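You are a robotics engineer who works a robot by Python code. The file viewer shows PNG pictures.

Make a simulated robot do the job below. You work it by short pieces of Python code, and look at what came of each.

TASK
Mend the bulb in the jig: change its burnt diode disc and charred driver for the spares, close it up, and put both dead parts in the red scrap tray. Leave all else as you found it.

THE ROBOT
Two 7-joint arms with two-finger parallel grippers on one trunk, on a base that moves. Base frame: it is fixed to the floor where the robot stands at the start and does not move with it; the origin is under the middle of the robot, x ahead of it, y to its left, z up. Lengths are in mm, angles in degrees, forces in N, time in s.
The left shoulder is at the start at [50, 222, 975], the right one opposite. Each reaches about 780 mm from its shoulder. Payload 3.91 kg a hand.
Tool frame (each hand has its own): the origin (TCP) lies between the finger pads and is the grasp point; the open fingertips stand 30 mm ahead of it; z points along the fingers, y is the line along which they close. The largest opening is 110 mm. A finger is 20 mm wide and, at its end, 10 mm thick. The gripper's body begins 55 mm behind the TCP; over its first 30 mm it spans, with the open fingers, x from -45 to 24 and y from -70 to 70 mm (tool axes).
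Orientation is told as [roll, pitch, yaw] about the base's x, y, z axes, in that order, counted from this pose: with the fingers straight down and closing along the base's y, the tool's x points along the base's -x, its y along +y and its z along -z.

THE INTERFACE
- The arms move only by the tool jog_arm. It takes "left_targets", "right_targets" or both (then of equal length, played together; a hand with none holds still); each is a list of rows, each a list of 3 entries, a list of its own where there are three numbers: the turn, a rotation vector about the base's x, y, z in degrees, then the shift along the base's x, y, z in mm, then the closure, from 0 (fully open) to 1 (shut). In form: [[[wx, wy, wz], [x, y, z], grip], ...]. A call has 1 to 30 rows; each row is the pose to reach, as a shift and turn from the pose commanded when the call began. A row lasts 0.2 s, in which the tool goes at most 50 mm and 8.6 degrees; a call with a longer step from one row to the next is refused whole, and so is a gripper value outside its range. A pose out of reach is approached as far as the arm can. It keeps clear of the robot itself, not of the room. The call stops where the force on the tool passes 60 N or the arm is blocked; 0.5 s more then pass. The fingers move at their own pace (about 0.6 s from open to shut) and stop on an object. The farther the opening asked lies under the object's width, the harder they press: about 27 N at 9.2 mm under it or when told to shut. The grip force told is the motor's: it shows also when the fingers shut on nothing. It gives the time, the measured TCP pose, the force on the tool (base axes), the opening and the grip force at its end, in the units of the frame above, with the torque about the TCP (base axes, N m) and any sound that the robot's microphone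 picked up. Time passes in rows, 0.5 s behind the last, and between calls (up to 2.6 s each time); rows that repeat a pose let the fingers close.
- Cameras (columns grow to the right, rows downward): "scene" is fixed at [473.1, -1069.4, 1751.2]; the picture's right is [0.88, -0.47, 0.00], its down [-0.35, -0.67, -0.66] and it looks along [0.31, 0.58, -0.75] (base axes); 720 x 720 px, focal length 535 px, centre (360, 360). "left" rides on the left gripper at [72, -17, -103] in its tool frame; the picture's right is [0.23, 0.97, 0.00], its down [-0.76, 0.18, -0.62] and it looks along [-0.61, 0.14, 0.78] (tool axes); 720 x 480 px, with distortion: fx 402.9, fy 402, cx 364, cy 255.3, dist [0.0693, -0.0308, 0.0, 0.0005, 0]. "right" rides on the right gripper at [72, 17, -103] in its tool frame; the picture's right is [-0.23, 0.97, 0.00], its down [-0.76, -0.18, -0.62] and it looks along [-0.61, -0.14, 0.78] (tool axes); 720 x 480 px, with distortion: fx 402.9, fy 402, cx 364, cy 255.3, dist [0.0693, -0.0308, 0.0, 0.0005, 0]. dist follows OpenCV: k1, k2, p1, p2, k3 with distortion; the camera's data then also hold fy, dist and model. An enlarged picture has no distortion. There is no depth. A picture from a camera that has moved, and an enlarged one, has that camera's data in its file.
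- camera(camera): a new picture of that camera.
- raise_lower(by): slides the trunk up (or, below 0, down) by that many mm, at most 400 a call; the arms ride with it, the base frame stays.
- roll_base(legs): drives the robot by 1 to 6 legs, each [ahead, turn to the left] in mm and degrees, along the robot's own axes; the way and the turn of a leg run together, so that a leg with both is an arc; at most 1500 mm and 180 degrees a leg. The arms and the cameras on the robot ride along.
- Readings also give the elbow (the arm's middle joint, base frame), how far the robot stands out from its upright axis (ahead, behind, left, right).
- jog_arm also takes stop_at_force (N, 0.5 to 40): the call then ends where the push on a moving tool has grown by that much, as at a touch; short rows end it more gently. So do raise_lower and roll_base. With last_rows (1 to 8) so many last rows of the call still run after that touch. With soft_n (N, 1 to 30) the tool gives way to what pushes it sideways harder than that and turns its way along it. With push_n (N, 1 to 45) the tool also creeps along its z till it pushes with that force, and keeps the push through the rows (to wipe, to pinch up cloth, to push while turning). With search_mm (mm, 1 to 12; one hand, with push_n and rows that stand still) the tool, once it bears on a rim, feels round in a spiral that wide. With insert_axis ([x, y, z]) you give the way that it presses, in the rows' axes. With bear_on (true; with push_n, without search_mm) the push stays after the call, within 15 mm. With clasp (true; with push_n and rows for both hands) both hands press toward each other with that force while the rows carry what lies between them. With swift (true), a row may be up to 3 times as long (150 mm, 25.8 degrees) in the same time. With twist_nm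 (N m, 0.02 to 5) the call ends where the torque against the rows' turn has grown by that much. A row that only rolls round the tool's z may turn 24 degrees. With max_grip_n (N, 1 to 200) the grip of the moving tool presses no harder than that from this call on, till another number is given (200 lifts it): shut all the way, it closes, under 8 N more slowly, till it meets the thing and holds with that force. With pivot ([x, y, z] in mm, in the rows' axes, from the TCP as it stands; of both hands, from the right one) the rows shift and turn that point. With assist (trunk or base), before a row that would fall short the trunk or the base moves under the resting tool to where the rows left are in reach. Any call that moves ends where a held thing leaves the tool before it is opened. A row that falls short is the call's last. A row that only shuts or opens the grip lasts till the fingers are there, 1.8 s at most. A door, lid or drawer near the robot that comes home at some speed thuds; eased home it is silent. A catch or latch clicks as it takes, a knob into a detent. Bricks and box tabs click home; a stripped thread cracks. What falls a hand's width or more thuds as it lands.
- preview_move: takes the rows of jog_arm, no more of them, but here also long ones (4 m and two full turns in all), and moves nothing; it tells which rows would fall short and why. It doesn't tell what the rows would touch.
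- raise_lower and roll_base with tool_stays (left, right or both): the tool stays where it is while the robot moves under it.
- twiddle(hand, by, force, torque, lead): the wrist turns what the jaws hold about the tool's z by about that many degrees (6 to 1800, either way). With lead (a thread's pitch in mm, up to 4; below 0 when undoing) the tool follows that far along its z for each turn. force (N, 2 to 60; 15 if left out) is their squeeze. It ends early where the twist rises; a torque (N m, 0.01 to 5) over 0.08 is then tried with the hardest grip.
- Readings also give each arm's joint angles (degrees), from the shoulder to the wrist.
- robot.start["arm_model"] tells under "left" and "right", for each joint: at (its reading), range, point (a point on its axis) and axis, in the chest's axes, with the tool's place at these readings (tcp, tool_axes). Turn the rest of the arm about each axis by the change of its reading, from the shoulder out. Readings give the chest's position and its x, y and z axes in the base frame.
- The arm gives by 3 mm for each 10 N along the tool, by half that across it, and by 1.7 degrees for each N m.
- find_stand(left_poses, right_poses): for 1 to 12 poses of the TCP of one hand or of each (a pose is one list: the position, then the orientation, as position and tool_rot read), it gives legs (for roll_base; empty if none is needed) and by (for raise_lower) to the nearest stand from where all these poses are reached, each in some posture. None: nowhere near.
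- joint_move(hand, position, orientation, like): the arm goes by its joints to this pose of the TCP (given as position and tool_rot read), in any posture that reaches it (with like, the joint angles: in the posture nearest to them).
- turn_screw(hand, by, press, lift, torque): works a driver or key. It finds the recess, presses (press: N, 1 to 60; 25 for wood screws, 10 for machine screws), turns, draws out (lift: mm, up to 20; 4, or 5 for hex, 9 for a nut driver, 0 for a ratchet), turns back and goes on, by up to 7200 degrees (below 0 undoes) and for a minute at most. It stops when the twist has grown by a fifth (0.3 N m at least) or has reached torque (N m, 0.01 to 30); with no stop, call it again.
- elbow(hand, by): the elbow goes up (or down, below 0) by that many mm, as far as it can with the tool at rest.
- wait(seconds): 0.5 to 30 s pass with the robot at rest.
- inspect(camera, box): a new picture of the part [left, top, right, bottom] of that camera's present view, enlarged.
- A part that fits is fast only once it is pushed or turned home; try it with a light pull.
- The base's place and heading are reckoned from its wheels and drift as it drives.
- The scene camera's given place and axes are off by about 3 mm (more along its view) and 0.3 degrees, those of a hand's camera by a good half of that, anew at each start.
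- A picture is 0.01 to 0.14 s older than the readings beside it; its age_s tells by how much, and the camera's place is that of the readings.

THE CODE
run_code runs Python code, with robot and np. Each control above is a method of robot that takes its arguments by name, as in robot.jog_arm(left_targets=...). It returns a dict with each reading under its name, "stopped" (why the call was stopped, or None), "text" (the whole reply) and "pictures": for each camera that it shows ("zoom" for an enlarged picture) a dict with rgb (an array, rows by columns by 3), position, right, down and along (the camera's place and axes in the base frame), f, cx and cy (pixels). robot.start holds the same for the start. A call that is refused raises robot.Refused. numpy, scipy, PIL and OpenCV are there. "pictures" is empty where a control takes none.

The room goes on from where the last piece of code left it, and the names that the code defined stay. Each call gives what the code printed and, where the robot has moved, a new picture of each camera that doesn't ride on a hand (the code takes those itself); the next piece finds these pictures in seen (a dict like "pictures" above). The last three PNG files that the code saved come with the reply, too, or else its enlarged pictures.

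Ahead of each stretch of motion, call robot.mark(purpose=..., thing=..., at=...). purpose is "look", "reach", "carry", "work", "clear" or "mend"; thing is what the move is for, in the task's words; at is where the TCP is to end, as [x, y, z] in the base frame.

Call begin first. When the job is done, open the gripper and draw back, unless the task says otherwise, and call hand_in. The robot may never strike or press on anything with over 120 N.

Request:
begin()

```text
The code runs in /workdir/runs/start0.
time: 0.0
left_position: [403.3, 0.5, 1080.4]
left_tool_rot: [-0.1, -0.1, -0.1]
left_ft_force: [0.9, -0.1, 0.7]
left_moment: [-0.01, 0.02, 0.0]
left_width: 109.9
left_grasp_force: 0.1
left_joint angles: [122.9, 6.2, -78.3, 66.5, -63.5, 115.2, -110.2]
left_elbow: [297.9, 236.2, 1138.0]
right_position: [311.4, -322.4, 1044.5]
right_tool_rot: [0.0, 0.0, 0.1]
right_ft_force: [0.7, 0.0, 0.0]
right_moment: [-0.02, 0.06, 0.01]
right_width: 110.0
right_grasp_force: 0.0
right_joint angles: [-2.4, 123.9, 34.0, 106.6, -47.3, 104.6, -146.4]
right_elbow: [71.1, -462.9, 1150.6]
trunk travel left (down, up): [-217.0, 266.0]
robot x, y, heading: [0.3, -4.7, 0.0]
stands out: [448.0, 293.0, 302.0, 537.0]
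chest position: [-0.5, 0.9, 974.7]
chest axes: [[1.0, 0.0, 0.0], [0.0, 1.0, 0.0], [0.0, 0.0, 1.0]]
at 0 s; pictures: scene
```

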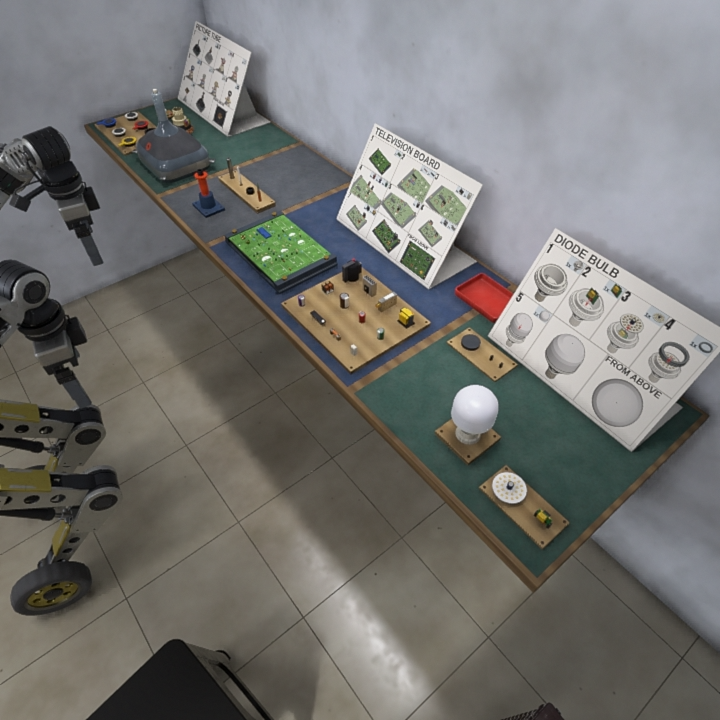

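```python
r=robot.inspect(camera="scene", box=[480,220,720,460])
r=robot.inspect(camera="scene", box=[420,360,580,560])
r=robot.inspect(camera="scene", box=[420,260,560,400])
print(r['text'])
print(robot.start.keys())
print(robot.start['arm_model'])
```

```text
5.14 times; it has an f, cx and cy of its own
dict_keys(['stopped', 'text', 'time', 'left_position', 'left_tool_rot', 'left_ft_force', 'left_moment', 'left_width', 'left_grasp_force', 'left_joint angles', 'left_elbow', 'right_position', 'right_tool_rot', 'right_ft_force', 'right_moment', 'right_width', 'right_grasp_force', 'right_joint angles', 'right_elbow', 'trunk travel left (down, up)', 'robot x, y, heading', 'stands out', 'chest position', 'chest axes', 'pictures', 'arm_model'])
{'left': {'at': [122.93, 6.16, -78.25, 66.46, -63.47, 115.16, -110.21], 'range': [[-66.0, 170.0], [-23.0, 147.0], [-147.0, 147.0], [2.0, 144.0], [-164.0, 164.0], [-115.0, 115.0], [-172.0, 172.0]], 'point': [[50.0, 157.8, 0.0], [50.0, 222.2, 0.0], [124.5, 231.8, 48.3], [297.9, 234.7, 165.4], [342.2, 166.1, 212.7], [403.4, -0.2, 295.9], [403.4, -0.2, 240.9]], 'axis': [[0.0, -1.0, 0.0], [-0.5436, 0.0, 0.8393], [-0.8345, -0.1072, -0.5405], [0.5506, -0.2024, -0.8099], [-0.3126, 0.8496, -0.4249], [0.9385, 0.3453, 0.0001], [0.0, -0.0003, 1.0]], 'slides': [False, False, False, False, False, False, False], 'tcp': [403.4, -0.2, 105.9], 'tool_axes': [[-1.0, 0.0, 0.0], [0.0, 1.0, 0.0003], [0.0, 0.0003, -1.0]]}, 'right': {'at': [-2.37, 123.86, 33.96, 106.55, -47.32, 104.64, -146.4], 'range': [[-66.0, 170.0], [-23.0, 147.0], [-147.0, 147.0], [2.0, 144.0], [-164.0, 164.0], [-115.0, 115.0], [-172.0, 172.0]], 'point': [[50.0, -157.8, 0.0], [50.0, -222.2, 0.0], [52.1, -296.4, 49.7], [73.8, -463.1, 174.3], [153.4, -428.0, 210.7], [311.3, -323.2, 260.2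], [311.3, -323.2, 205.2]], 'axis': [[0.0, -1.0, 0.0], [-0.9991, 0.0, 0.0414], [0.023, -0.8304, 0.5567], [-0.5297, 0.4621, 0.7112], [0.8062, 0.5349, 0.2528], [-0.5529, 0.8333, 0.0], [0.0001, 0.0, -1.0]], 'slides': [False, False, False, False, False, False, False], 'tcp': [311.3, -323.2, 70.2], 'tool_axes': [[-1.0, 0.0006, -0.0001], [0.0006, 1.0, 0.0], [0.0001, 0.0, -1.0]]}}
at 0 s; pictures: 002_zoom.png, 003_zoom.png, 004_zoom.png
```

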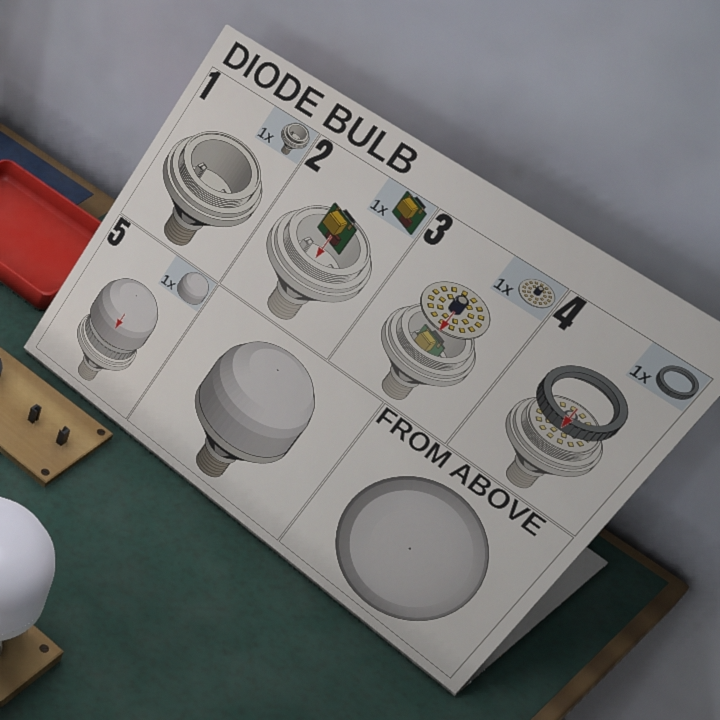

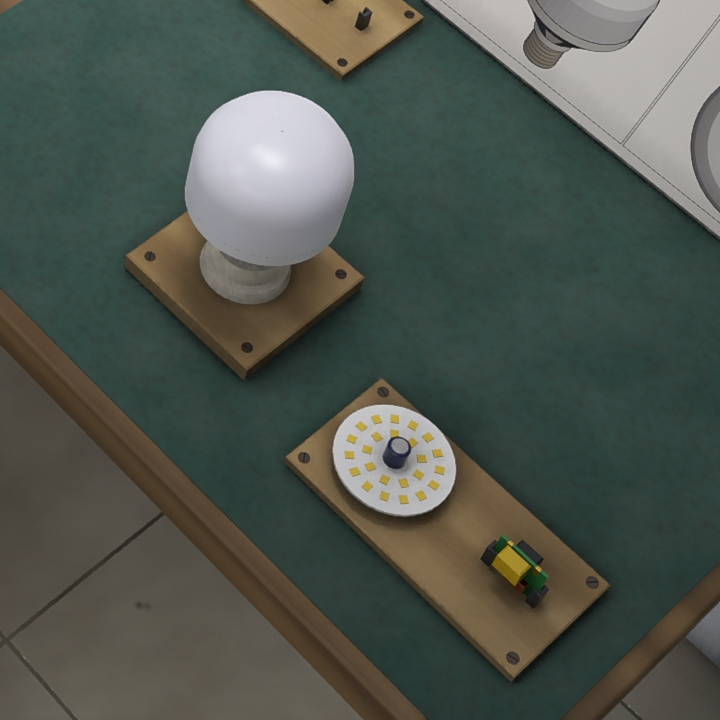

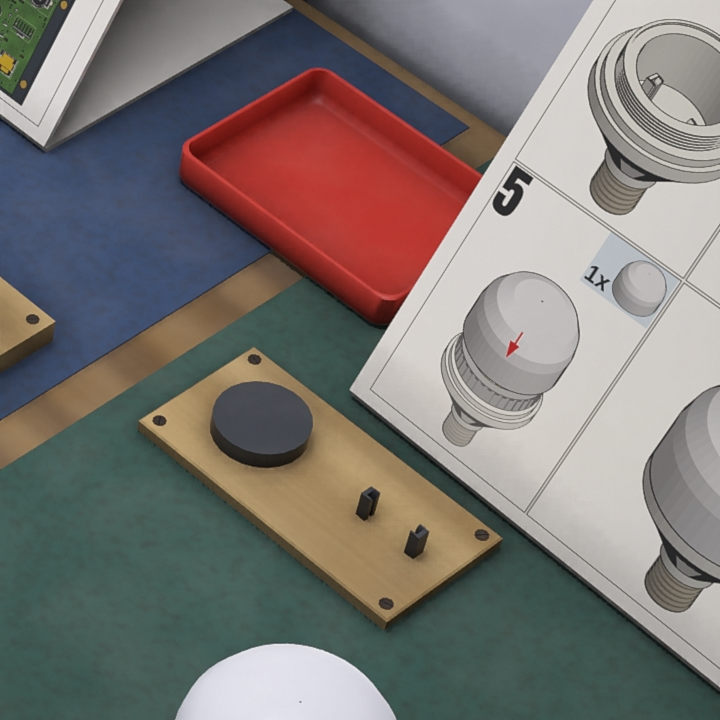

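```python
r=robot.inspect(camera="scene", box=[520,245,620,345])
r=robot.inspect(camera="scene", box=[595,290,715,410])
r=robot.inspect(camera="scene", box=[490,295,590,395])
print(robot.start['pictures']['scene'].keys())
p=robot.start['pictures']['scene']
print({k:v for k,v in p.items() if k!='rgb'})
print({k:v for k,v in r['pictures']['zoom'].items() if k!='rgb'})
```

```text
dict_keys(['position', 'right', 'down', 'along', 'f', 'cx', 'cy', 'age_s', 'rgb'])
{'position': array([  473.1, -1069.4,  1751.2]), 'right': array([ 0.8833, -0.4687,  0.    ]), 'down': array([-0.353 , -0.6651, -0.658 ]), 'along': array([ 0.3084,  0.5813, -0.753 ]), 'f': 535.2, 'cx': 360.0, 'cy': 360.0, 'age_s': 0.054}
{'position': array([  473.1, -1069.4,  1751.2]), 'right': array([ 0.8833, -0.4687,  0.    ]), 'down': array([-0.353 , -0.6651, -0.658 ]), 'along': array([ 0.3084,  0.5813, -0.753 ]), 'f': 3853.5, 'cx': -936.0, 'cy': 468.0, 'age_s': 0.054}
at 0 s; pictures: 005_zoom.png, 006_zoom.png, 007_zoom.png
```

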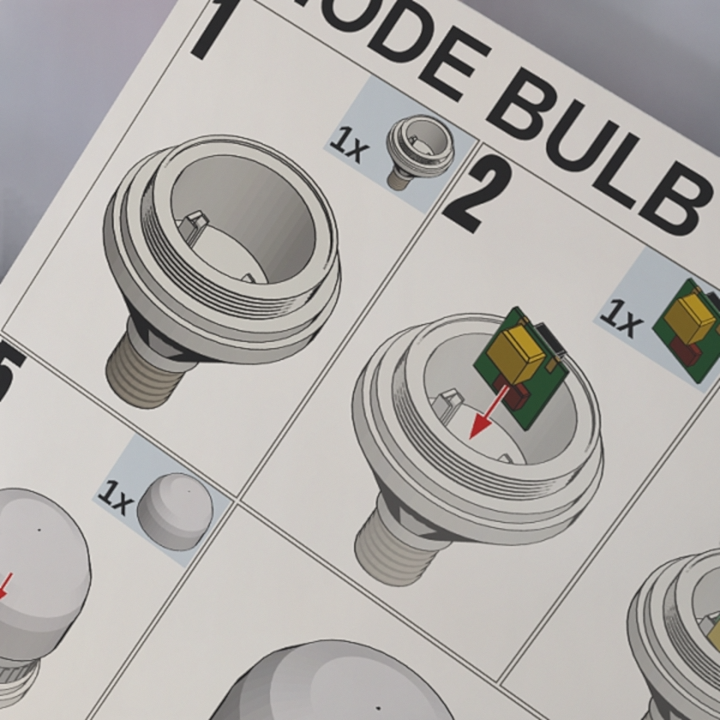

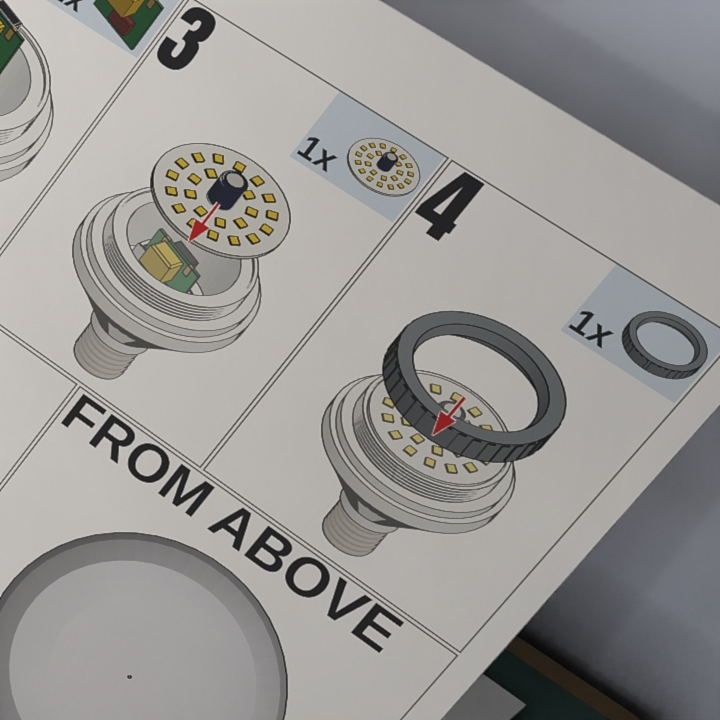

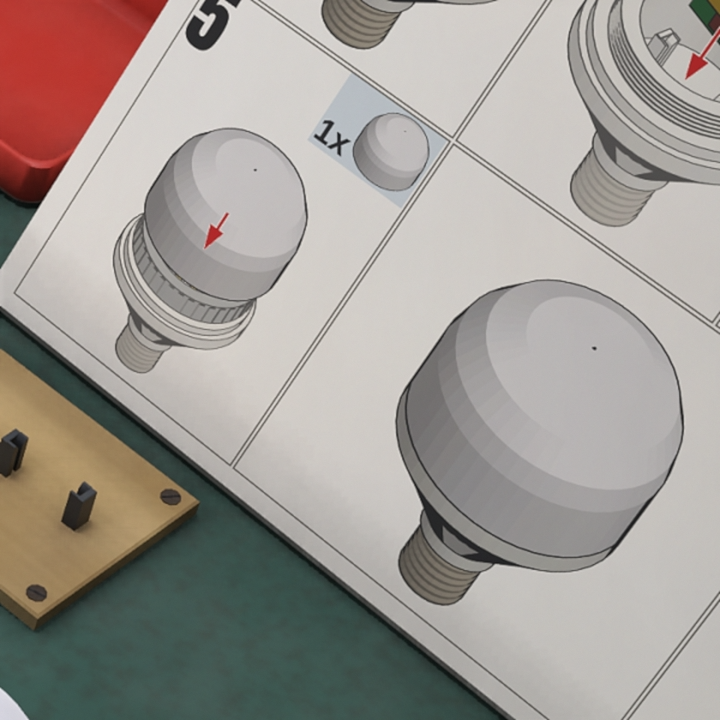

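```python
from PIL import Image
def save(p,name): Image.fromarray(p['rgb']).save(name)
L=robot.camera(camera='left')['pictures']['left']; save(L,'L.png')
R=robot.camera(camera='right')['pictures']['right']; save(R,'R.png')
print({k:v for k,v in R.items() if k!='rgb'})
S0=robot.start['pictures']['scene']
def ray(p,u,v):
    import cv2
    if 'dist' in p and p['dist'] is not None:
        K=np.array([[p['f'],0,p['cx']],[0,p.get('fy',p['f']),p['cy']],[0,0,1]])
        x,y=cv2.undistortPoints(np.array([[[u,v]]],float),K,np.array(p['dist'],float))[0,0]
    else:
        x=(u-p['cx'])/p['f']; y=(v-p['cy'])/p.get('fy',p['f'])
    d=np.array(p['along'])+x*np.array(p['right'])+y*np.array(p['down'])
    return np.array(p['position'],float), d/np.linalg.norm(d)
def onz(p,u,v,z):
    o,d=ray(p,u,v); return o+d*(z-o[2])/d[2]
for z in (700,750,800,850,900):
    print(z,[onz(S0,*q,z).round(0) for q in [(535,588),(710,415),(85,125),(467,440)]])
```

```text
{'position': array([ 239.3, -307.1, 1148.3]), 'right': array([ 2.284e-01,  9.735e-01, -4.000e-04]), 'down': array([ 0.7608, -0.1782,  0.6242]), 'along': array([ 0.6076, -0.1428, -0.7813]), 'f': 402.9, 'cx': 364.0, 'cy': 255.3, 'fy': 402.0, 'dist': array([ 0.0693, -0.0308,  0.    ,  0.0005,  0.    ]), 'model': 'radial', 'age_s': 0.043}
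700 [array([ 928., -922.,  700.]), array([1562., -805.,  700.]), array([ 495., 1454.,  700.]), array([1007., -590.,  700.])]
750 [array([ 906., -929.,  750.]), array([1510., -818.,  750.]), array([ 494., 1334.,  750.]), array([ 981., -613.,  750.])]
800 [array([ 884., -936.,  800.]), array([1458., -830.,  800.]), array([ 493., 1214.,  800.]), array([ 956., -636.,  800.])]
850 [array([ 863., -943.,  850.]), array([1406., -843.,  850.]), array([ 492., 1094.,  850.]), array([ 931., -658.,  850.])]
900 [array([ 841., -950.,  900.]), array([1355., -855.,  900.]), array([491., 974., 900.]), array([ 905., -681.,  900.])]
at 0 s; pictures: L.png, R.png
```

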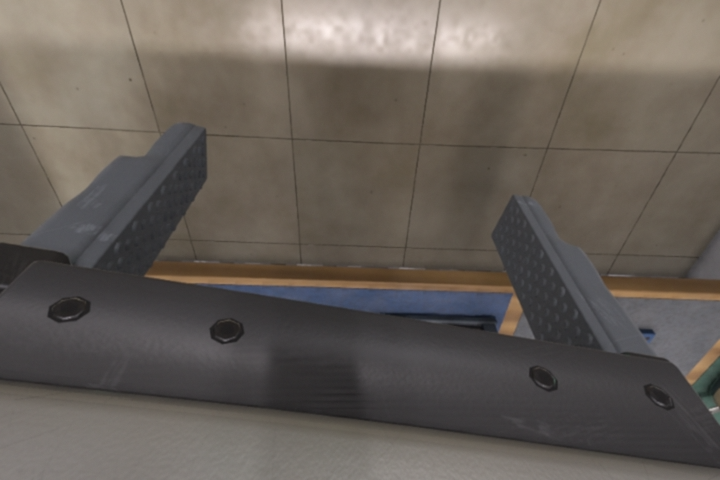

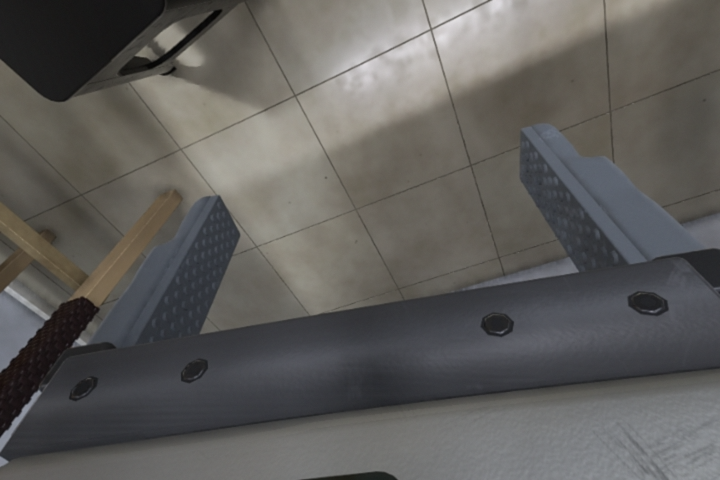

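```python
a=robot.inspect(camera="scene", box=[170,200,290,320])['pictures']['zoom']
b=robot.inspect(camera="left", box=[420,250,570,350])['pictures']['zoom']
print({k:v for k,v in b.items() if k!='rgb'})
c=robot.inspect(camera="scene", box=[0,360,720,720])['pictures']['zoom']
```

```text
{'position': array([ 331.2,  -17. , 1185.6]), 'right': array([-2.275e-01,  9.738e-01, -1.000e-04]), 'down': array([0.7613, 0.178 , 0.6235]), 'along': array([ 0.6072,  0.1417, -0.7818]), 'f': 1947.5, 'cx': -264.6, 'cy': 25.4, 'age_s': 0.047}
at 0 s; pictures: 010_zoom.png, 011_zoom.png, 012_zoom.png
```

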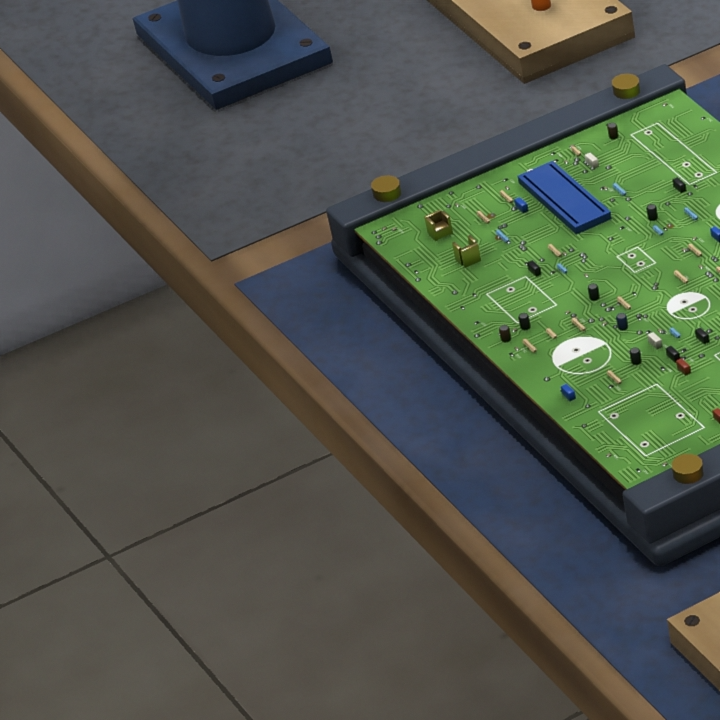

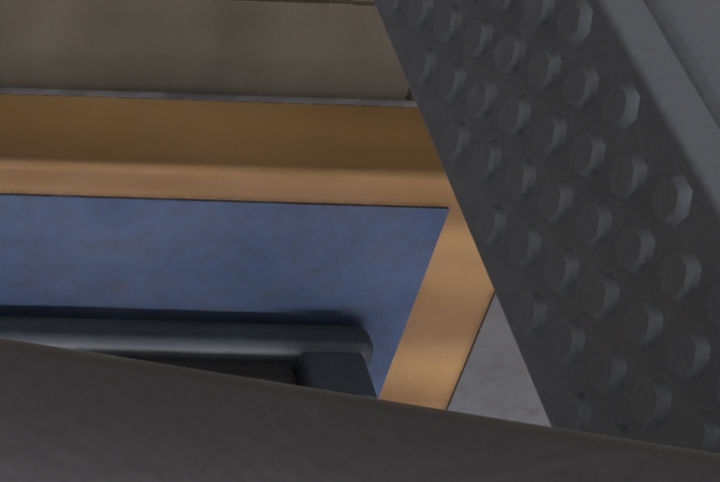

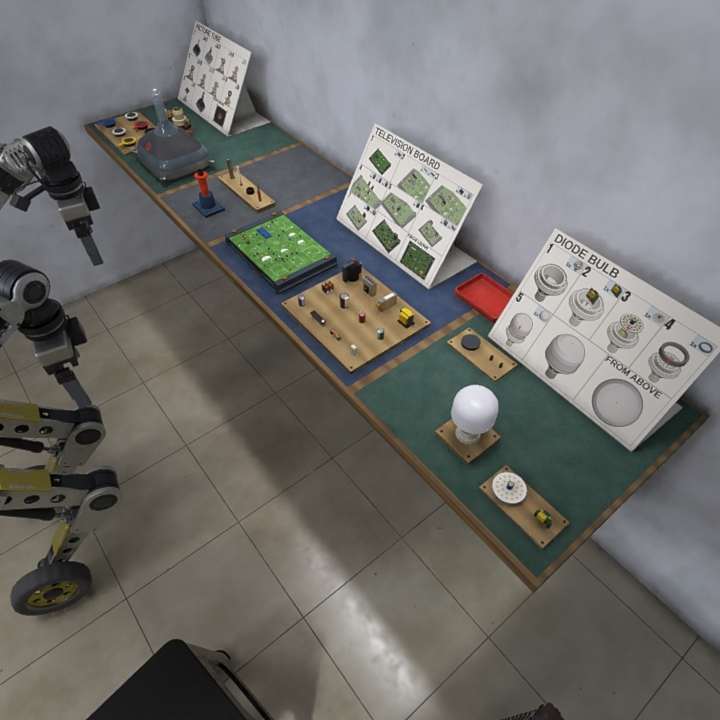

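```python
def tri(obs):
    A=np.zeros((3,3));B=np.zeros(3);rs=[]
    for p,u,v in obs:
        o,d=ray(p,u,v);M=np.eye(3)-np.outer(d,d);A+=M;B+=M@o;rs.append((o,M))
    X=np.linalg.solve(A,B)
    return X,[round(float(np.linalg.norm(M@(X-o))),2) for o,M in rs]
X,e=tri([(a,235,286),(b,448,208)]);print(X,e)
ZT=X[2]
for n,q in dict(FR=(537,582),BR=(710,414),FL=(85,125),jig=(467,440),disc=(509,487),drv=(543,518),puck=(470,343),slot=(496,362),tray=(485,294),cardL=(488,337),cardR=(632,451)).items():
    print(n,onz(S0,*q,ZT).round(0))
for n,q in dict(wheel=(52,612),binw=(226,660)).items():
    print(n,onz(S0,*q,0).round(0))
for n,q in dict(binw=(170,72),leg=(172,195),leg2=(48,238)).items():
    print(n,onz(R,*q,0).round(0))
print(tri([(S0,176,641),(R,58,100)]))
print(tri([(S0,548,704),(R,82,300)]))
```

```text
[682.79530293 287.07731755 766.76399855] [6.21, 6.21]
FR [ 909. -925.  767.]
BR [1495. -820.  767.]
FL [ 493. 1294.  767.]
jig [ 973. -621.  767.]
disc [ 983. -752.  767.]
drv [ 999. -836.  767.]
puck [1147. -389.  767.]
slot [1166. -470.  767.]
tray [1291. -258.  767.]
cardL [1200. -393.  767.]
cardR [1267. -808.  767.]
wheel [-130. -183.    0.]
binw [ 300. -561.    0.]
binw [ 414. -873.    0.]
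leg [  749. -1062.     0.]
leg2 [  811. -1556.     0.]
(array([ 303.88124099, -681.28808496,  672.74705925]), [8.34, 8.34])
(array([  832.2883322 , -1103.99693514,   461.94126933]), [70.57, 70.57])
at 0 s; pictures: none, as the robot has not moved
```

```python
a=robot.inspect(camera="scene", box=[70,520,290,720])['pictures']['zoom']
b=robot.inspect(camera="right", box=[0,0,270,180])['pictures']['zoom']
c=robot.inspect(camera="scene", box=[0,340,300,640])['pictures']['zoom']
```

```text
at 0 s; pictures: 013_zoom.png, 014_zoom.png, 015_zoom.png
```

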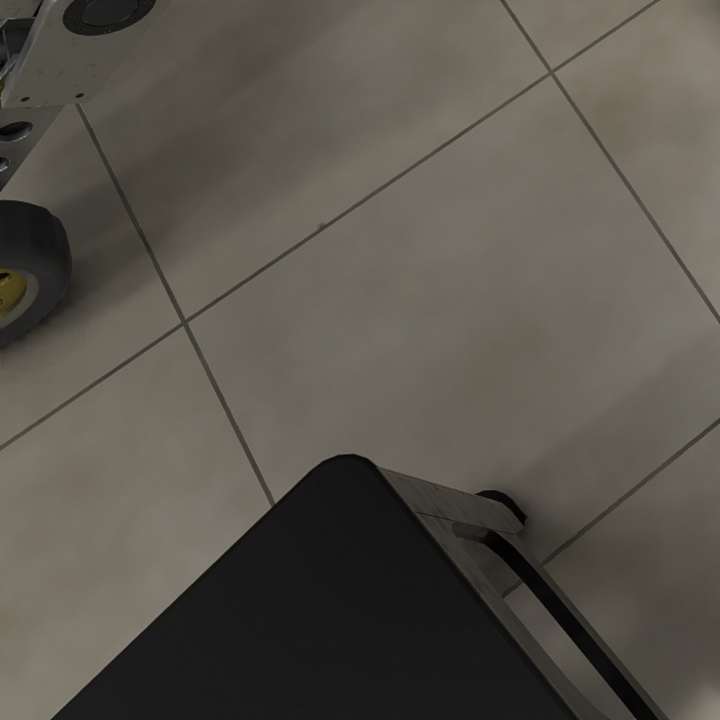

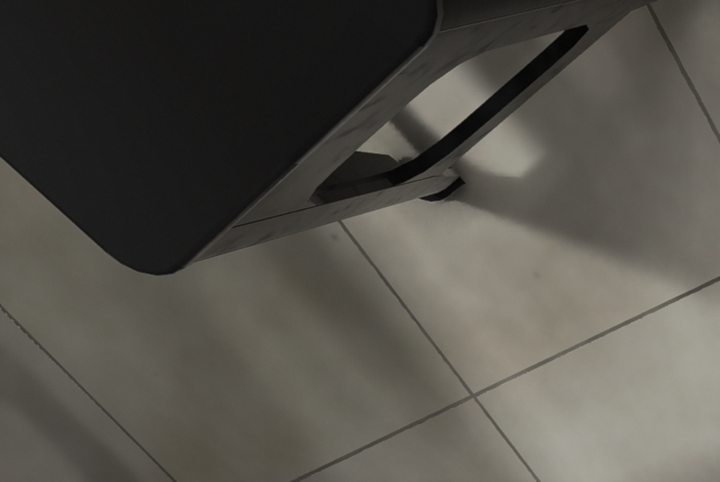

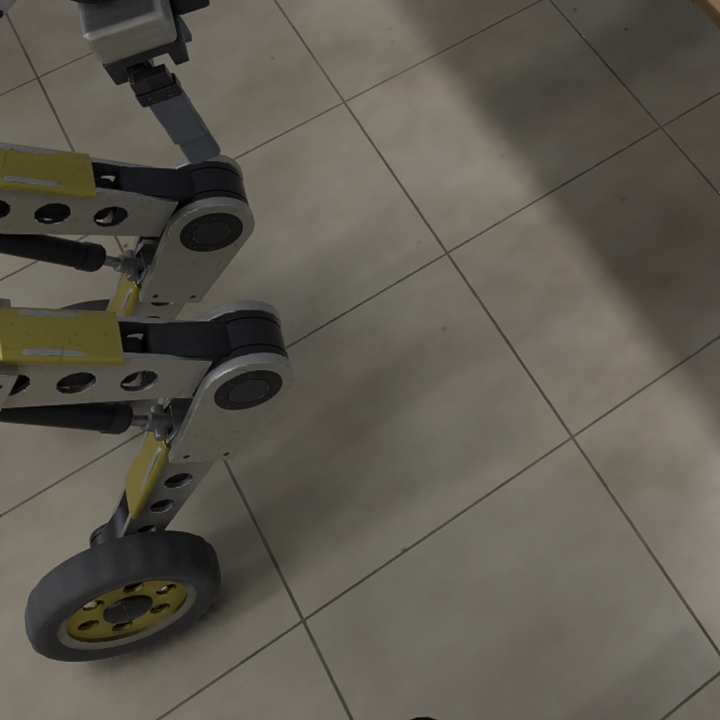

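```python
X,e=tri([(a,372,462),(b,440,25)]);print('trolley corner',X,e)
print(onz(b,180,270,X[2]), onz(a,55,718,X[2]), onz(a,335,456,X[2]))
def sz(box,u,v):
    s=720/max(box[2]-box[0],box[3]-box[1]); cx=(box[0]+box[2])/2; cy=(box[1]+box[3])/2
    return cx+(u-360)/s, cy+(v-360)/s
ZT=762
e1=onz(S0,537,582,ZT); e2=onz(S0,*sz([170,200,290,320],0,68),ZT)
t=(e2-e1); t/=np.linalg.norm(t); n=np.array([t[1],-t[0],0]); print(n,np.degrees(np.arctan2(n[1],n[0])))
bx=[420,360,580,560]
J=np.mean([onz(S0,*sz(bx,*q),ZT+12) for q in [(150,257),(341,274)]],0);print('jig',J)
def nt(P): return np.round([(P-J)@n,(P-J)@t,P[2]],0)
print('edge',nt(e1))
print('jig screws',[nt(onz(S0,*sz(bx,*q),ZT+12)) for q in [(150,257),(341,274),(247,348)]])
print('spare screws',[nt(onz(S0,*sz(bx,*q),ZT+8)) for q in [(383,392),(304,457),(592,582),(512,658)]])
bx=[420,260,560,400]
print('tray',[nt(onz(S0,*sz(bx,*q),ZT+18)) for q in [(180,146),(318,64),(387,303)]])
print('card',nt(onz(S0,488,337,ZT)),nt(onz(S0,632,451,ZT)),nt(onz(S0,682,407,ZT)))
for z in (950,980,1000): print('cardtop',nt(onz(S0,555,229,z)))
print('tvcard',nt(onz(S0,429,289,ZT)),nt(onz(S0,477,262,ZT)),nt(onz(S0,482,183,990)))
print('rest screws',[nt(onz(S0,*sz(bx,*q),ZT+8)) for q in [(254,359),(160,421),(482,535),(386,603)]])
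print('tvparts',[nt(onz(S0,*q,ZT+12)) for q in [(280,305),(350,371),(431,322),(357,265)]])
o,d=ray(S0,*sz([420,360,580,560],282,131)); s=((J-o)[:2]@d[:2])/(d[:2]@d[:2]); print('dome top',o+s*d)
```

```text
trolley corner [ 269.78751049 -611.33067734  446.17463338] [3.75, 3.75]
[ 349.88834479 -841.27084022  446.17463338] [  58.5862633  -660.98743066  446.17463338] [ 252.28606523 -595.0924809   446.17463338]
[0.98279755 0.18468615 0.        ] 10.64283468702348
jig [ 980.63346547 -611.89056762  774.        ]
edge [-126. -294.  762.]
jig screws [array([-40.,  40., 774.]), array([ 40., -40., 774.]), array([-41., -40., 774.])]
spare screws [array([   2., -108.,  770.]), array([ -64., -108.,  770.]), array([   1., -255.,  770.]), array([ -65., -255.,  770.])]
tray [array([311., 349., 780.]), array([418., 349., 780.]), array([307., 200., 780.])]
card [260. 177. 762.] [ 249. -245.  762.] [ 441. -249.  762.]
cardtop [513. 228. 950.]
cardtop [472. 206. 980.]
cardtop [ 445.  191. 1000.]
tvcard [269. 405. 762.] [460. 404. 762.] [474. 450. 990.]
rest screws [array([235., 220., 770.]), array([168., 219., 770.]), array([234.,  72., 770.]), array([168.,  72., 770.])]
tvparts [array([-96., 597., 774.]), array([-91., 299., 774.]), array([174., 299., 774.]), array([169., 600., 774.])]
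dome top [ 980.61680724 -611.87208934  907.19864979]
at 0 s; pictures: none, as the robot has not moved
```

```python
o,d=ray(c,127,608)
for z in (90,110,130,150): print('hub',onz(c,127,608,z).round(0))
for z in (380,420,460,500,540): print('kneeR',onz(c,248,388,z).round(0),'kneeL',onz(c,210,232,z).round(0))
from scipy.spatial.transform import Rotation as Rot
from scipy.optimize import least_squares
AM=robot.start['arm_model']
R0=np.diag([-1.,1,-1])
def rpy2R(r): return Rot.from_euler('xyz',r,degrees=True).as_matrix()@R0
def R2rpy(Rm): return Rot.from_matrix(Rm@R0).as_euler('xyz',degrees=True)
def fk(h,q):
    m=AM[h];Rm=np.eye(3);T=np.zeros(3);pts=[]
    for i in range(7):
        ax=np.array(m['axis'][i]);p=np.array(m['point'][i]);pts.append(Rm@p+T)
        Ri=Rot.from_rotvec(ax/np.linalg.norm(ax)*np.radians(q[i]-m['at'][i])).as_matrix()
        T=T+Rm@(p-Ri@p);Rm=Rm@Ri
    return Rm@np.array(m['tcp'])+T,Rm@np.array(m['tool_axes']).T,pts
def ik(h,P,Rt,chest,head,q0=None):
    m=AM[h];Rc=Rot.from_euler('z',head,degrees=True).as_matrix()
    P=Rc.T@(np.array(P)-chest);Rt=Rc.T@Rt;rg=np.array(m['range'])
    q0=np.clip(np.array(m['at'] if q0 is None else q0),rg[:,0]+1,rg[:,1]-1)
    def f(q):
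        p,Rm,_=fk(h,q);return np.r_[p-P,300*Rot.from_matrix(Rm@Rt.T).as_rotvec(),0.003*(q-q0)]
    s=least_squares(f,q0,bounds=(rg[:,0],rg[:,1]),max_nfev=60)
    return s.x,np.linalg.norm(s.fun[:6])
def W(nn,tt,z): 
    P=J+nn*n+tt*t;P=P.copy();P[2]=z;return P
ch=W(-385,290,1000);hd=10.6-33
print(ch)
for h,P,r in [('right',W(0,0,860),[0,0,10]),('right',W(0,0,860),[0,0,-80]),('right',W(0,0,860),[0,0,100]),('right',W(-31,-216,820),[0,0,-80]),('right',W(-31,-216,820),[0,0,100]),('left',W(0,0,860),[0,0,-80]),('left',W(0,0,860),[0,0,10]),('left',W(360,275,810),[0,-15,0])]:
    q,e=ik(h,P,rpy2R(r),ch,hd);print(h,r,q.round(0),round(e,1))
print(robot.find_stand(left_poses=[list(W(0,0,860))+[0,0,-50],list(W(360,275,810))+[0,-15,0]],right_poses=[list(W(0,0,860))+[0,0,10],list(W(-31,-216,820))+[0,0,-80]])['text'])
```

```text
hub [ -90. -174.   90.]
hub [ -83. -185.  110.]
hub [ -76. -196.  130.]
hub [ -69. -207.  150.]
kneeR [ 165. -138.  380.] kneeL [163. 103. 380.]
kneeR [ 174. -165.  420.] kneeL [172.  69. 420.]
kneeR [ 183. -192.  460.] kneeL [181.  35. 460.]
kneeR [ 192. -219.  500.] kneeL [190.   1. 500.]
kneeR [ 201. -246.  540.] kneeL [199. -33. 540.]
[ 548.69742536 -397.98344466 1000.        ]
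right [0, 0, 10] [ -66.  147.   71.  102.  -72.   72. -148.] 85.3
right [0, 0, -80] [-66. 147.  71. 102. -72.  72. -58.] 85.2
right [0, 0, 100] [ -58.  147.   51.  134. -120.   47. -172.] 220.7
right [0, 0, -80] [-66. 147.  51.  74. -63.  70. -92.] 31.5
right [0, 0, 100] [ -49.  147.    4.   94. -164.  -24. -162.] 191.6
left [0, 0, -80] [  97.    4.  -90.   70.  -84.   93. -171.] 0.0
left [0, 0, 10] [100.   4. -95.  70. -79.  89. -82.] 0.0
left [0, -15, 0] [  93.   37.  -99.   44.  -90.   73. -150.] 0.0
legs: [[0.0, -37.9], [855.1, 0.0], [0.0, 37.9]]
by: 0.0
at 0 s; pictures: scene
```

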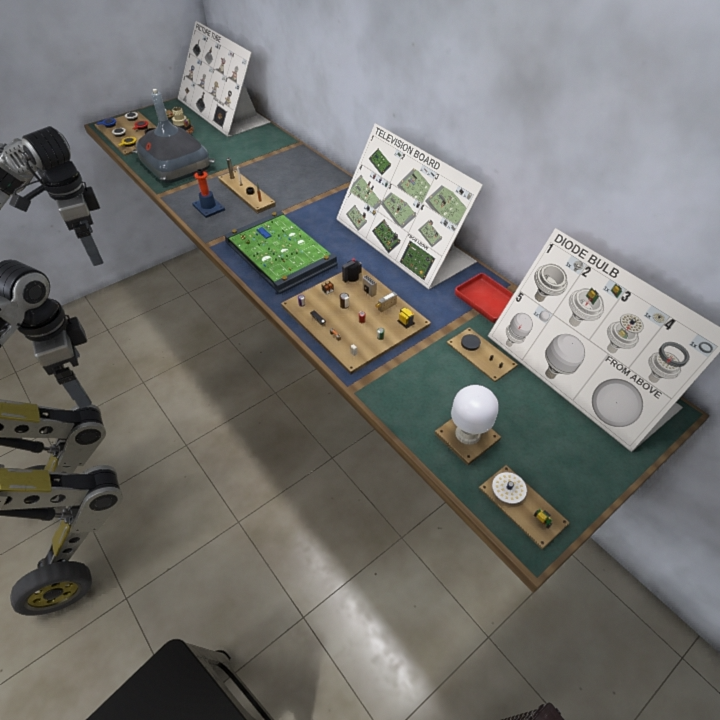

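```python
print([onz(S0,0,v,762).round(0) for v in (300,340,380,420)])
def sim(legs,x=0.3,y=-4.7,h=0):
    out=[]
    for s,dh in legs:
        for i in range(40):
            hm=np.radians(h+dh/80);x+=s/40*np.cos(hm);y+=s/40*np.sin(hm);h+=dh/40;out.append((x,y,h))
    return np.array(out)
goal=W(-368,115,975);gh=10.6-25
def mk(v): return [[300,v[0]],[v[1],0],[200,gh-v[0]]]
s=least_squares(lambda v: sim(mk(v))[-1,:2]-goal[:2],[-55,400]);legs=mk(s.x);print(legs,goal)
P=sim(legs)
tro=np.array([[252,-595],[270,-611],[310,-726],[350,-841]])
for x,y,h in P[::8].tolist()+[P[-1]]:
    Rc=Rot.from_euler('z',h,degrees=True).as_matrix()[:2,:2]
    print(round(x),round(y),round(h),((tro-[x,y])@Rc).round(0).tolist(), nt(np.array([x,y,0]))[0]+126)
for h,Pp,r in [('left',W(0,0,860),[0,0,100]),('left',W(0,0,990),[0,0,100]),('left',W(0,0,860),[0,0,10]),('left',W(-31,-216,820),[0,0,100]),('left',W(-31,-216,920),[0,0,100]),('left',W(355,275,810),[0,-15,0]),('left',W(130,-90,810),[0,0,100])]:
    q,e=ik(h,Pp,rpy2R(r),goal,gh);print(h,r,q.round(0),round(e,1))
o,d=ray(R,82,300);print(o+d*((np.array([749,-1062])-o[:2])@d[:2])/(d[:2]@d[:2]))
```

```text
[array([115., 345., 762.]), array([103., 182., 762.]), array([ 93.,  40., 762.]), array([ 84., -86., 762.])]
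[[300, np.float64(-58.29465504717496)], [np.float64(360.35205902438344), 0], [200, np.float64(43.894655047174965)]] [ 597.7250596  -566.83335162  975.        ]
8 -5 -1 [[259.0, -584.0], [278.0, -599.0], [320.0, -713.0], [363.0, -827.0]] -718.0
67 -12 -13 [[312.0, -525.0], [333.0, -537.0], [398.0, -640.0], [463.0, -743.0]] -661.0
124 -32 -25 [[352.0, -458.0], [375.0, -465.0], [460.0, -552.0], [544.0, -640.0]] -609.0
175 -62 -36 [[378.0, -383.0], [402.0, -385.0], [502.0, -454.0], [603.0, -523.0]] -564.0
220 -103 -48 [[388.0, -305.0], [412.0, -302.0], [524.0, -349.0], [637.0, -396.0]] -528.0
256 -152 -58 [[375.0, -236.0], [398.0, -229.0], [517.0, -255.0], [635.0, -282.0]] -501.0
294 -214 -58 [[303.0, -236.0], [326.0, -229.0], [444.0, -255.0], [563.0, -282.0]] -475.0
332 -275 -58 [[230.0, -236.0], [254.0, -229.0], [372.0, -255.0], [491.0, -282.0]] -450.0
370 -336 -58 [[158.0, -236.0], [181.0, -229.0], [300.0, -255.0], [419.0, -282.0]] -424.0
407 -398 -58 [[86.0, -236.0], [109.0, -229.0], [228.0, -255.0], [347.0, -282.0]] -398.0
443 -455 -57 [[14.0, -236.0], [37.0, -230.0], [155.0, -259.0], [274.0, -287.0]] -373.0
467 -487 -48 [[-62.0, -233.0], [-38.0, -230.0], [74.0, -276.0], [187.0, -323.0]] -355.0
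496 -515 -40 [[-137.0, -217.0], [-113.0, -218.0], [-9.0, -281.0], [95.0, -344.0]] -332.0
529 -538 -31 [[-208.0, -191.0], [-185.0, -195.0], [-91.0, -274.0], [2.0, -352.0]] -304.0
565 -556 -22 [[-275.0, -154.0], [-252.0, -162.0], [-172.0, -253.0], [-92.0, -345.0]] -273.0
598 -567 -14 [[-328.0, -113.0], [-306.0, -124.0], [-239.0, -226.0], [-172.0, -327.0]] -242.0
left [0, 0, 100] [ 111.   25. -100.  107.  -72.   84.   14.] 0.0
left [0, 0, 100] [126.  23. -95.  95. -57.  96.   7.] 0.0
left [0, 0, 10] [104.  26. -91. 107. -77.  91. -74.] 0.0
left [0, 0, 100] [ 102.  -20. -102.   49.  -71.   86.    2.] 0.0
left [0, 0, 100] [112. -23. -96.  40. -66.  96.  -3.] 0.0
left [0, -15, 0] [  96.   51.  -97.   56.  -90.   76. -160.] 0.0
left [0, 0, 100] [  98.    7. -100.   60.  -78.   86.  -14.] 0.0
[  733.45466332 -1072.04232652   488.36702889]
at 0 s; pictures: none, as the robot has not moved
```

```python
o,d=ray(c,0,385);print('thigh',o+d*(-138-o[1])/d[1])
goal=W(-375,128,975);gh=10.6-32
def mk(v): return [[130,0],[330,v[0]],[v[1],0],[130,gh-v[0]]]
s=least_squares(lambda v: sim(mk(v))[-1,:2]-goal[:2],[-70,300]);legs=[[round(float(a_),1),round(float(b_),1)] for a_,b_ in mk(s.x)];print(legs,goal)
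P=sim(legs)
for x,y,h in P[40::10].tolist()+[P[-1]]:
    Rc=Rot.from_euler('z',h,degrees=True).as_matrix()[:2,:2]
    print(round(x),round(y),round(h),((tro-[x,y])@Rc).round(0).tolist(), nt(np.array([x,y,0]))[0]+126, 'hand',nt(np.r_[Rc@[403,0]+[x,y],0]))
for h,Pp,r in [('left',W(0,0,860),[0,0,100]),('left',W(0,0,990),[0,0,100]),('left',W(0,0,860),[0,0,10]),('left',W(-31,-216,820),[0,0,100]),('left',W(-31,-216,920),[0,0,100]),('left',W(355,275,810),[0,-10,10]),('left',W(355,275,810),[0,0,100]),('left',W(130,-90,810),[0,0,100])]:
    q,e=ik(h,Pp,rpy2R(r),goal,gh);print(h,r,q.round(0),round(e,1))
```

```text
thigh [ -14.93700467 -138.          557.22339951]
[[130.0, 0.0], [330.0, -68.6], [307.4, 0.0], [130.0, 47.2]] [ 588.44455682 -555.34978649  975.        ]
139 -5 -2 [[131.0, -587.0], [150.0, -602.0], [193.0, -716.0], [236.0, -829.0]] -589.0 hand [-322.  666.    0.]
219 -20 -19 [[217.0, -534.0], [239.0, -543.0], [314.0, -639.0], [389.0, -735.0]] -513.0 hand [-288.  524.    0.]
292 -57 -36 [[283.0, -459.0], [307.0, -461.0], [407.0, -530.0], [507.0, -600.0]] -448.0 hand [-297.  379.    0.]
351 -115 -53 [[325.0, -367.0], [348.0, -362.0], [464.0, -399.0], [580.0, -436.0]] -401.0 hand [-349.  243.    0.]
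390 -187 -69 [[330.0, -277.0], [351.0, -266.0], [473.0, -271.0], [594.0, -276.0]] -376.0 hand [-427.  131.    0.]
418 -258 -69 [[253.0, -277.0], [274.0, -266.0], [396.0, -271.0], [518.0, -276.0]] -362.0 hand [-413.   55.    0.]
446 -330 -69 [[176.0, -277.0], [197.0, -266.0], [319.0, -271.0], [441.0, -276.0]] -348.0 hand [-398.  -20.    0.]
474 -402 -69 [[99.0, -277.0], [121.0, -266.0], [242.0, -271.0], [364.0, -276.0]] -333.0 hand [-384.  -96.    0.]
500 -469 -67 [[21.0, -278.0], [43.0, -267.0], [164.0, -274.0], [286.0, -282.0]] -320.0 hand [-362. -165.    0.]
516 -497 -56 [[-68.0, -273.0], [-45.0, -267.0], [72.0, -299.0], [190.0, -331.0]] -310.0 hand [-274. -171.    0.]
537 -522 -44 [[-155.0, -250.0], [-131.0, -249.0], [-23.0, -304.0], [86.0, -359.0]] -294.0 hand [-185. -158.    0.]
562 -542 -32 [[-235.0, -209.0], [-211.0, -213.0], [-116.0, -290.0], [-22.0, -366.0]] -272.0 hand [-102. -127.    0.]
588 -555 -21 [[-299.0, -160.0], [-276.0, -168.0], [-197.0, -261.0], [-118.0, -353.0]] -249.0 hand [-33. -86.   0.]
left [0, 0, 100] [ 114.   32. -103.  110.  -71.   83.   16.] 0.0
left [0, 0, 100] [ 129.   29. -100.   98.  -55.   95.    9.] 0.0
left [0, 0, 10] [104.  33. -91. 110. -77.  92. -71.] 0.0
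left [0, 0, 100] [ 102.  -12. -102.   54.  -72.   85.    6.] 0.0
left [0, 0, 100] [112. -14. -98.  46. -65.  95.   1.] 0.0
left [0, -10, 10] [  97.   57.  -99.   55.  -90.   81. -151.] 0.0
left [0, 0, 100] [ 96.  48. -99.  35. -84.  91. -71.] 0.0
left [0, 0, 100] [ 97.  16. -98.  66. -81.  88. -10.] 0.0
at 0 s; pictures: none, as the robot has not moved
```

```python
robot.mark(purpose="reach",thing="bulb in the jig",at=[float(x) for x in W(-33,-86,1080).round(0)])
r=robot.roll_base(legs=legs);print(r['text'])
def cam(name='L.png'):
    r=robot.camera(camera='left');p=r['pictures']['left']
    if name: save(p,name)
    return p
L1=cam();print({k:v for k,v in L1.items() if k!='rgb'})
last=r
```

```text
time: 9.6
left_position: [589.0, -673.4, 1080.2]
left_tool_rot: [-0.1, 0.0, -68.5]
left_ft_force: [0.1, 0.1, 0.0]
left_moment: [-0.01, -0.01, 0.03]
left_width: 109.9
left_grasp_force: 0.2
left_joint angles: [122.9, 6.2, -78.2, 66.5, -63.5, 115.2, -110.1]
left_elbow: [768.6, -491.6, 1139.1]
right_position: [255.1, -706.9, 1045.0]
right_tool_rot: [0.0, 0.0, -68.5]
right_ft_force: [-0.8, -0.6, 0.1]
right_moment: [-0.02, -0.01, 0.0]
right_width: 110.0
right_grasp_force: 0.0
right_joint angles: [-2.3, 123.8, 33.9, 106.5, -47.3, 104.7, -146.4]
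right_elbow: [39.0, -536.6, 1148.3]
trunk travel left (down, up): [-217.0, 266.0]
robot x, y, heading: [443.3, -300.2, -68.5]
stands out: [448.0, 293.0, 302.0, 537.0]
chest position: [441.2, -298.4, 974.9]
chest axes: [[0.3664, -0.9304, 0.0], [0.9304, 0.3664, 0.0], [0.0, 0.0, 1.0]]
stops so far: 1
stopped in leg 3: the robot was blocked (the scanner: something stands in the base's way); the commanded pose is now the measured one
{'position': array([ 547.2, -612.4, 1184.3]), 'right': array([ 8.223e-01,  5.690e-01, -1.000e-04]), 'down': array([ 0.4451, -0.643 ,  0.6232]), 'along': array([ 0.3546, -0.5125, -0.782 ]), 'f': 402.9, 'cx': 364.0, 'cy': 255.3, 'fy': 402.0, 'dist': array([ 0.0693, -0.0308,  0.    ,  0.0005,  0.    ]), 'model': 'radial', 'age_s': 0.04}
at 10 s; pictures: scene, L.png
```

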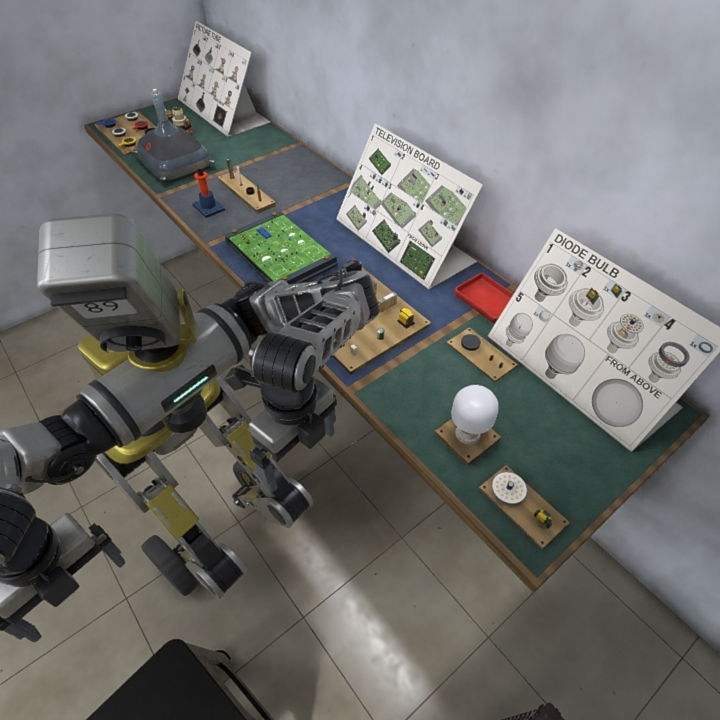

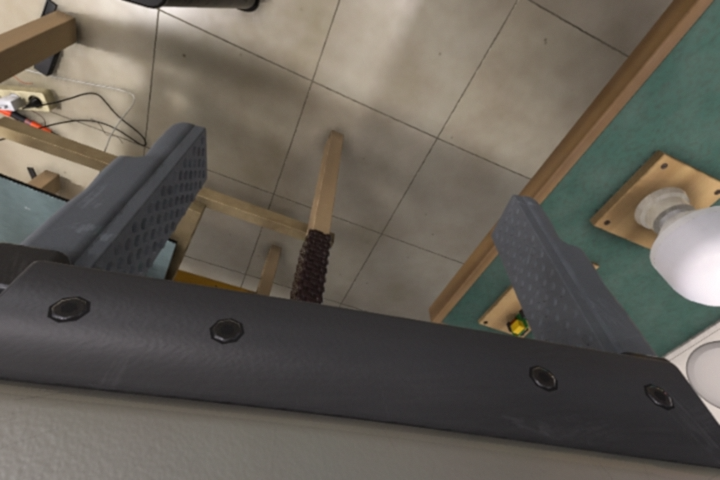

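```python
R1=robot.camera(camera='right')['pictures']['right']; save(R1,'R.png')
a=robot.inspect(camera="scene", box=[90,440,370,720])['pictures']['zoom'];save(a,'a.png')
b=robot.inspect(camera="left", box=[540,120,720,320])['pictures']['zoom'];save(b,'b.png')
print(onz(L1,252,5,0),onz(L1,252,5,40),onz(L1,335,135,0),onz(L1,70,28,0))
```

```text
[ 405.11748075 -894.20873061    0.        ] [ 409.91634993 -884.69057708   40.        ] [  747.18651316 -1055.57103015     0.        ] [   52.68626762 -1206.03941187     0.        ]
at 10 s; pictures: R.png, a.png, b.png
```

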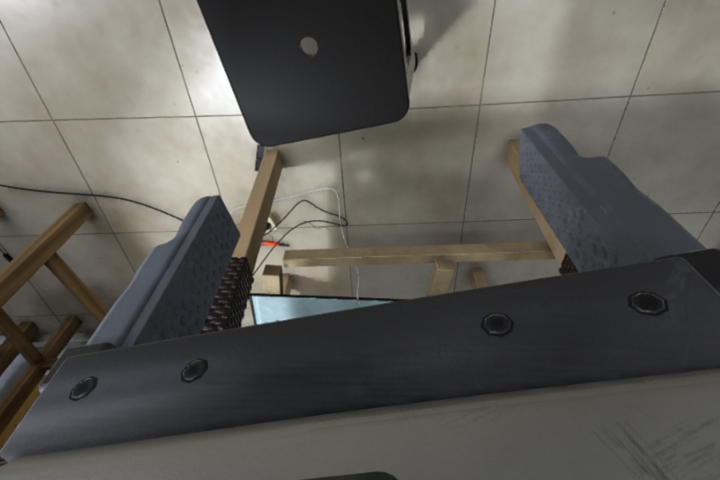

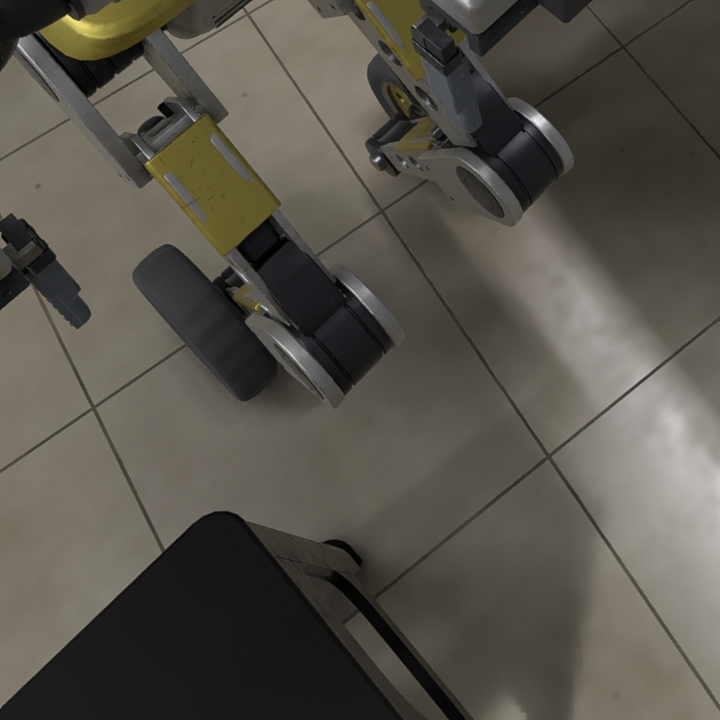

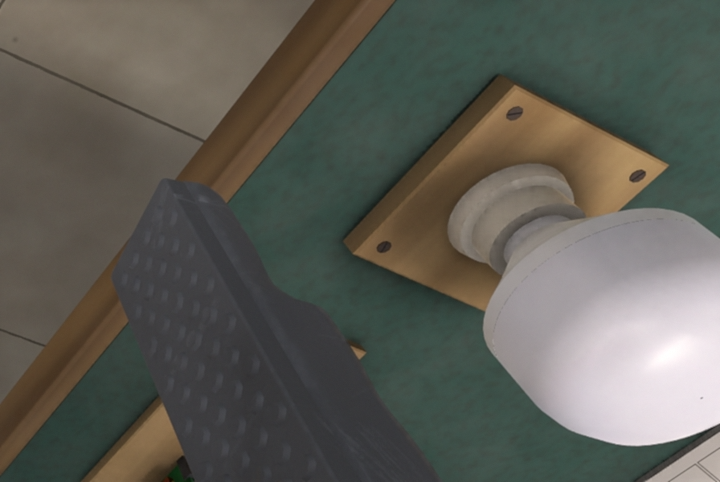

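```python
print('foot',onz(a,355,552,0),'wheel',onz(a,195,335,110))
for q1,q2 in [((150,257),(514,113)),((247,348),(384,247))]:
    print(tri([(S0,*sz([420,360,580,560],*q1)),(b,*q2)]))
print(tri([(S0,*sz([420,360,580,560],282,131)),(b,701,398)]))
L1z=b
legs=[[40,14],[190,0],[55,24]]
P=sim(legs,443.3,-300.2,-68.5);print(P[-1],nt(P[-1]))
robot.mark(purpose="reach",thing="bulb in the jig",at=[float(P[-1][0]+347),float(P[-1][1]-205),1080])
r=robot.roll_base(legs=legs);print(r['text'])
L2=cam();last=r
```

```text
foot [ 310.22572802 -550.18392046    0.        ] wheel [ 228.48823431 -274.31556618  110.        ]
(array([ 921.26286798, -592.76197391,  789.22087326]), [5.93, 5.93])
(array([ 936.13243502, -669.4768345 ,  788.75090622]), [5.42, 5.42])
(array([ 970.11014485, -623.17972195,  916.21545126]), [6.42, 6.42])
[ 612.92712719 -526.83387681  -30.5       ] [-346.  152.  -30.]
time: 12.1
left_position: [603.8, -674.1, 1079.3]
left_tool_rot: [-0.1, -0.1, -66.8]
left_ft_force: [-0.7, 0.8, 0.2]
left_moment: [0.0, 0.0, 0.01]
left_width: 109.9
left_grasp_force: 0.2
left_joint angles: [122.9, 6.2, -78.2, 66.5, -63.5, 115.2, -110.1]
left_elbow: [779.3, -483.3, 1140.2]
right_position: [269.7, -716.0, 1045.9]
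right_tool_rot: [0.0, 0.0, -66.7]
right_ft_force: [0.6, -0.4, -0.1]
right_moment: [0.02, 0.0, 0.01]
right_width: 110.0
right_grasp_force: 0.1
right_joint angles: [-2.3, 123.8, 33.9, 106.5, -47.3, 104.7, -146.4]
right_elbow: [46.9, -551.4, 1147.1]
trunk travel left (down, up): [-217.0, 266.0]
robot x, y, heading: [443.4, -300.8, -66.9]
stands out: [448.0, 293.0, 302.0, 537.0]
chest position: [444.0, -302.8, 974.3]
chest axes: [[0.3941, -0.9191, 0.0], [0.9191, 0.3941, 0.0], [0.0, 0.0, 1.0]]
stops so far: 2
stopped in leg 1: the robot was blocked (the scanner: something stands in the base's way); the commanded pose is now the measured one
at 12 s; pictures: scene, L.png
```

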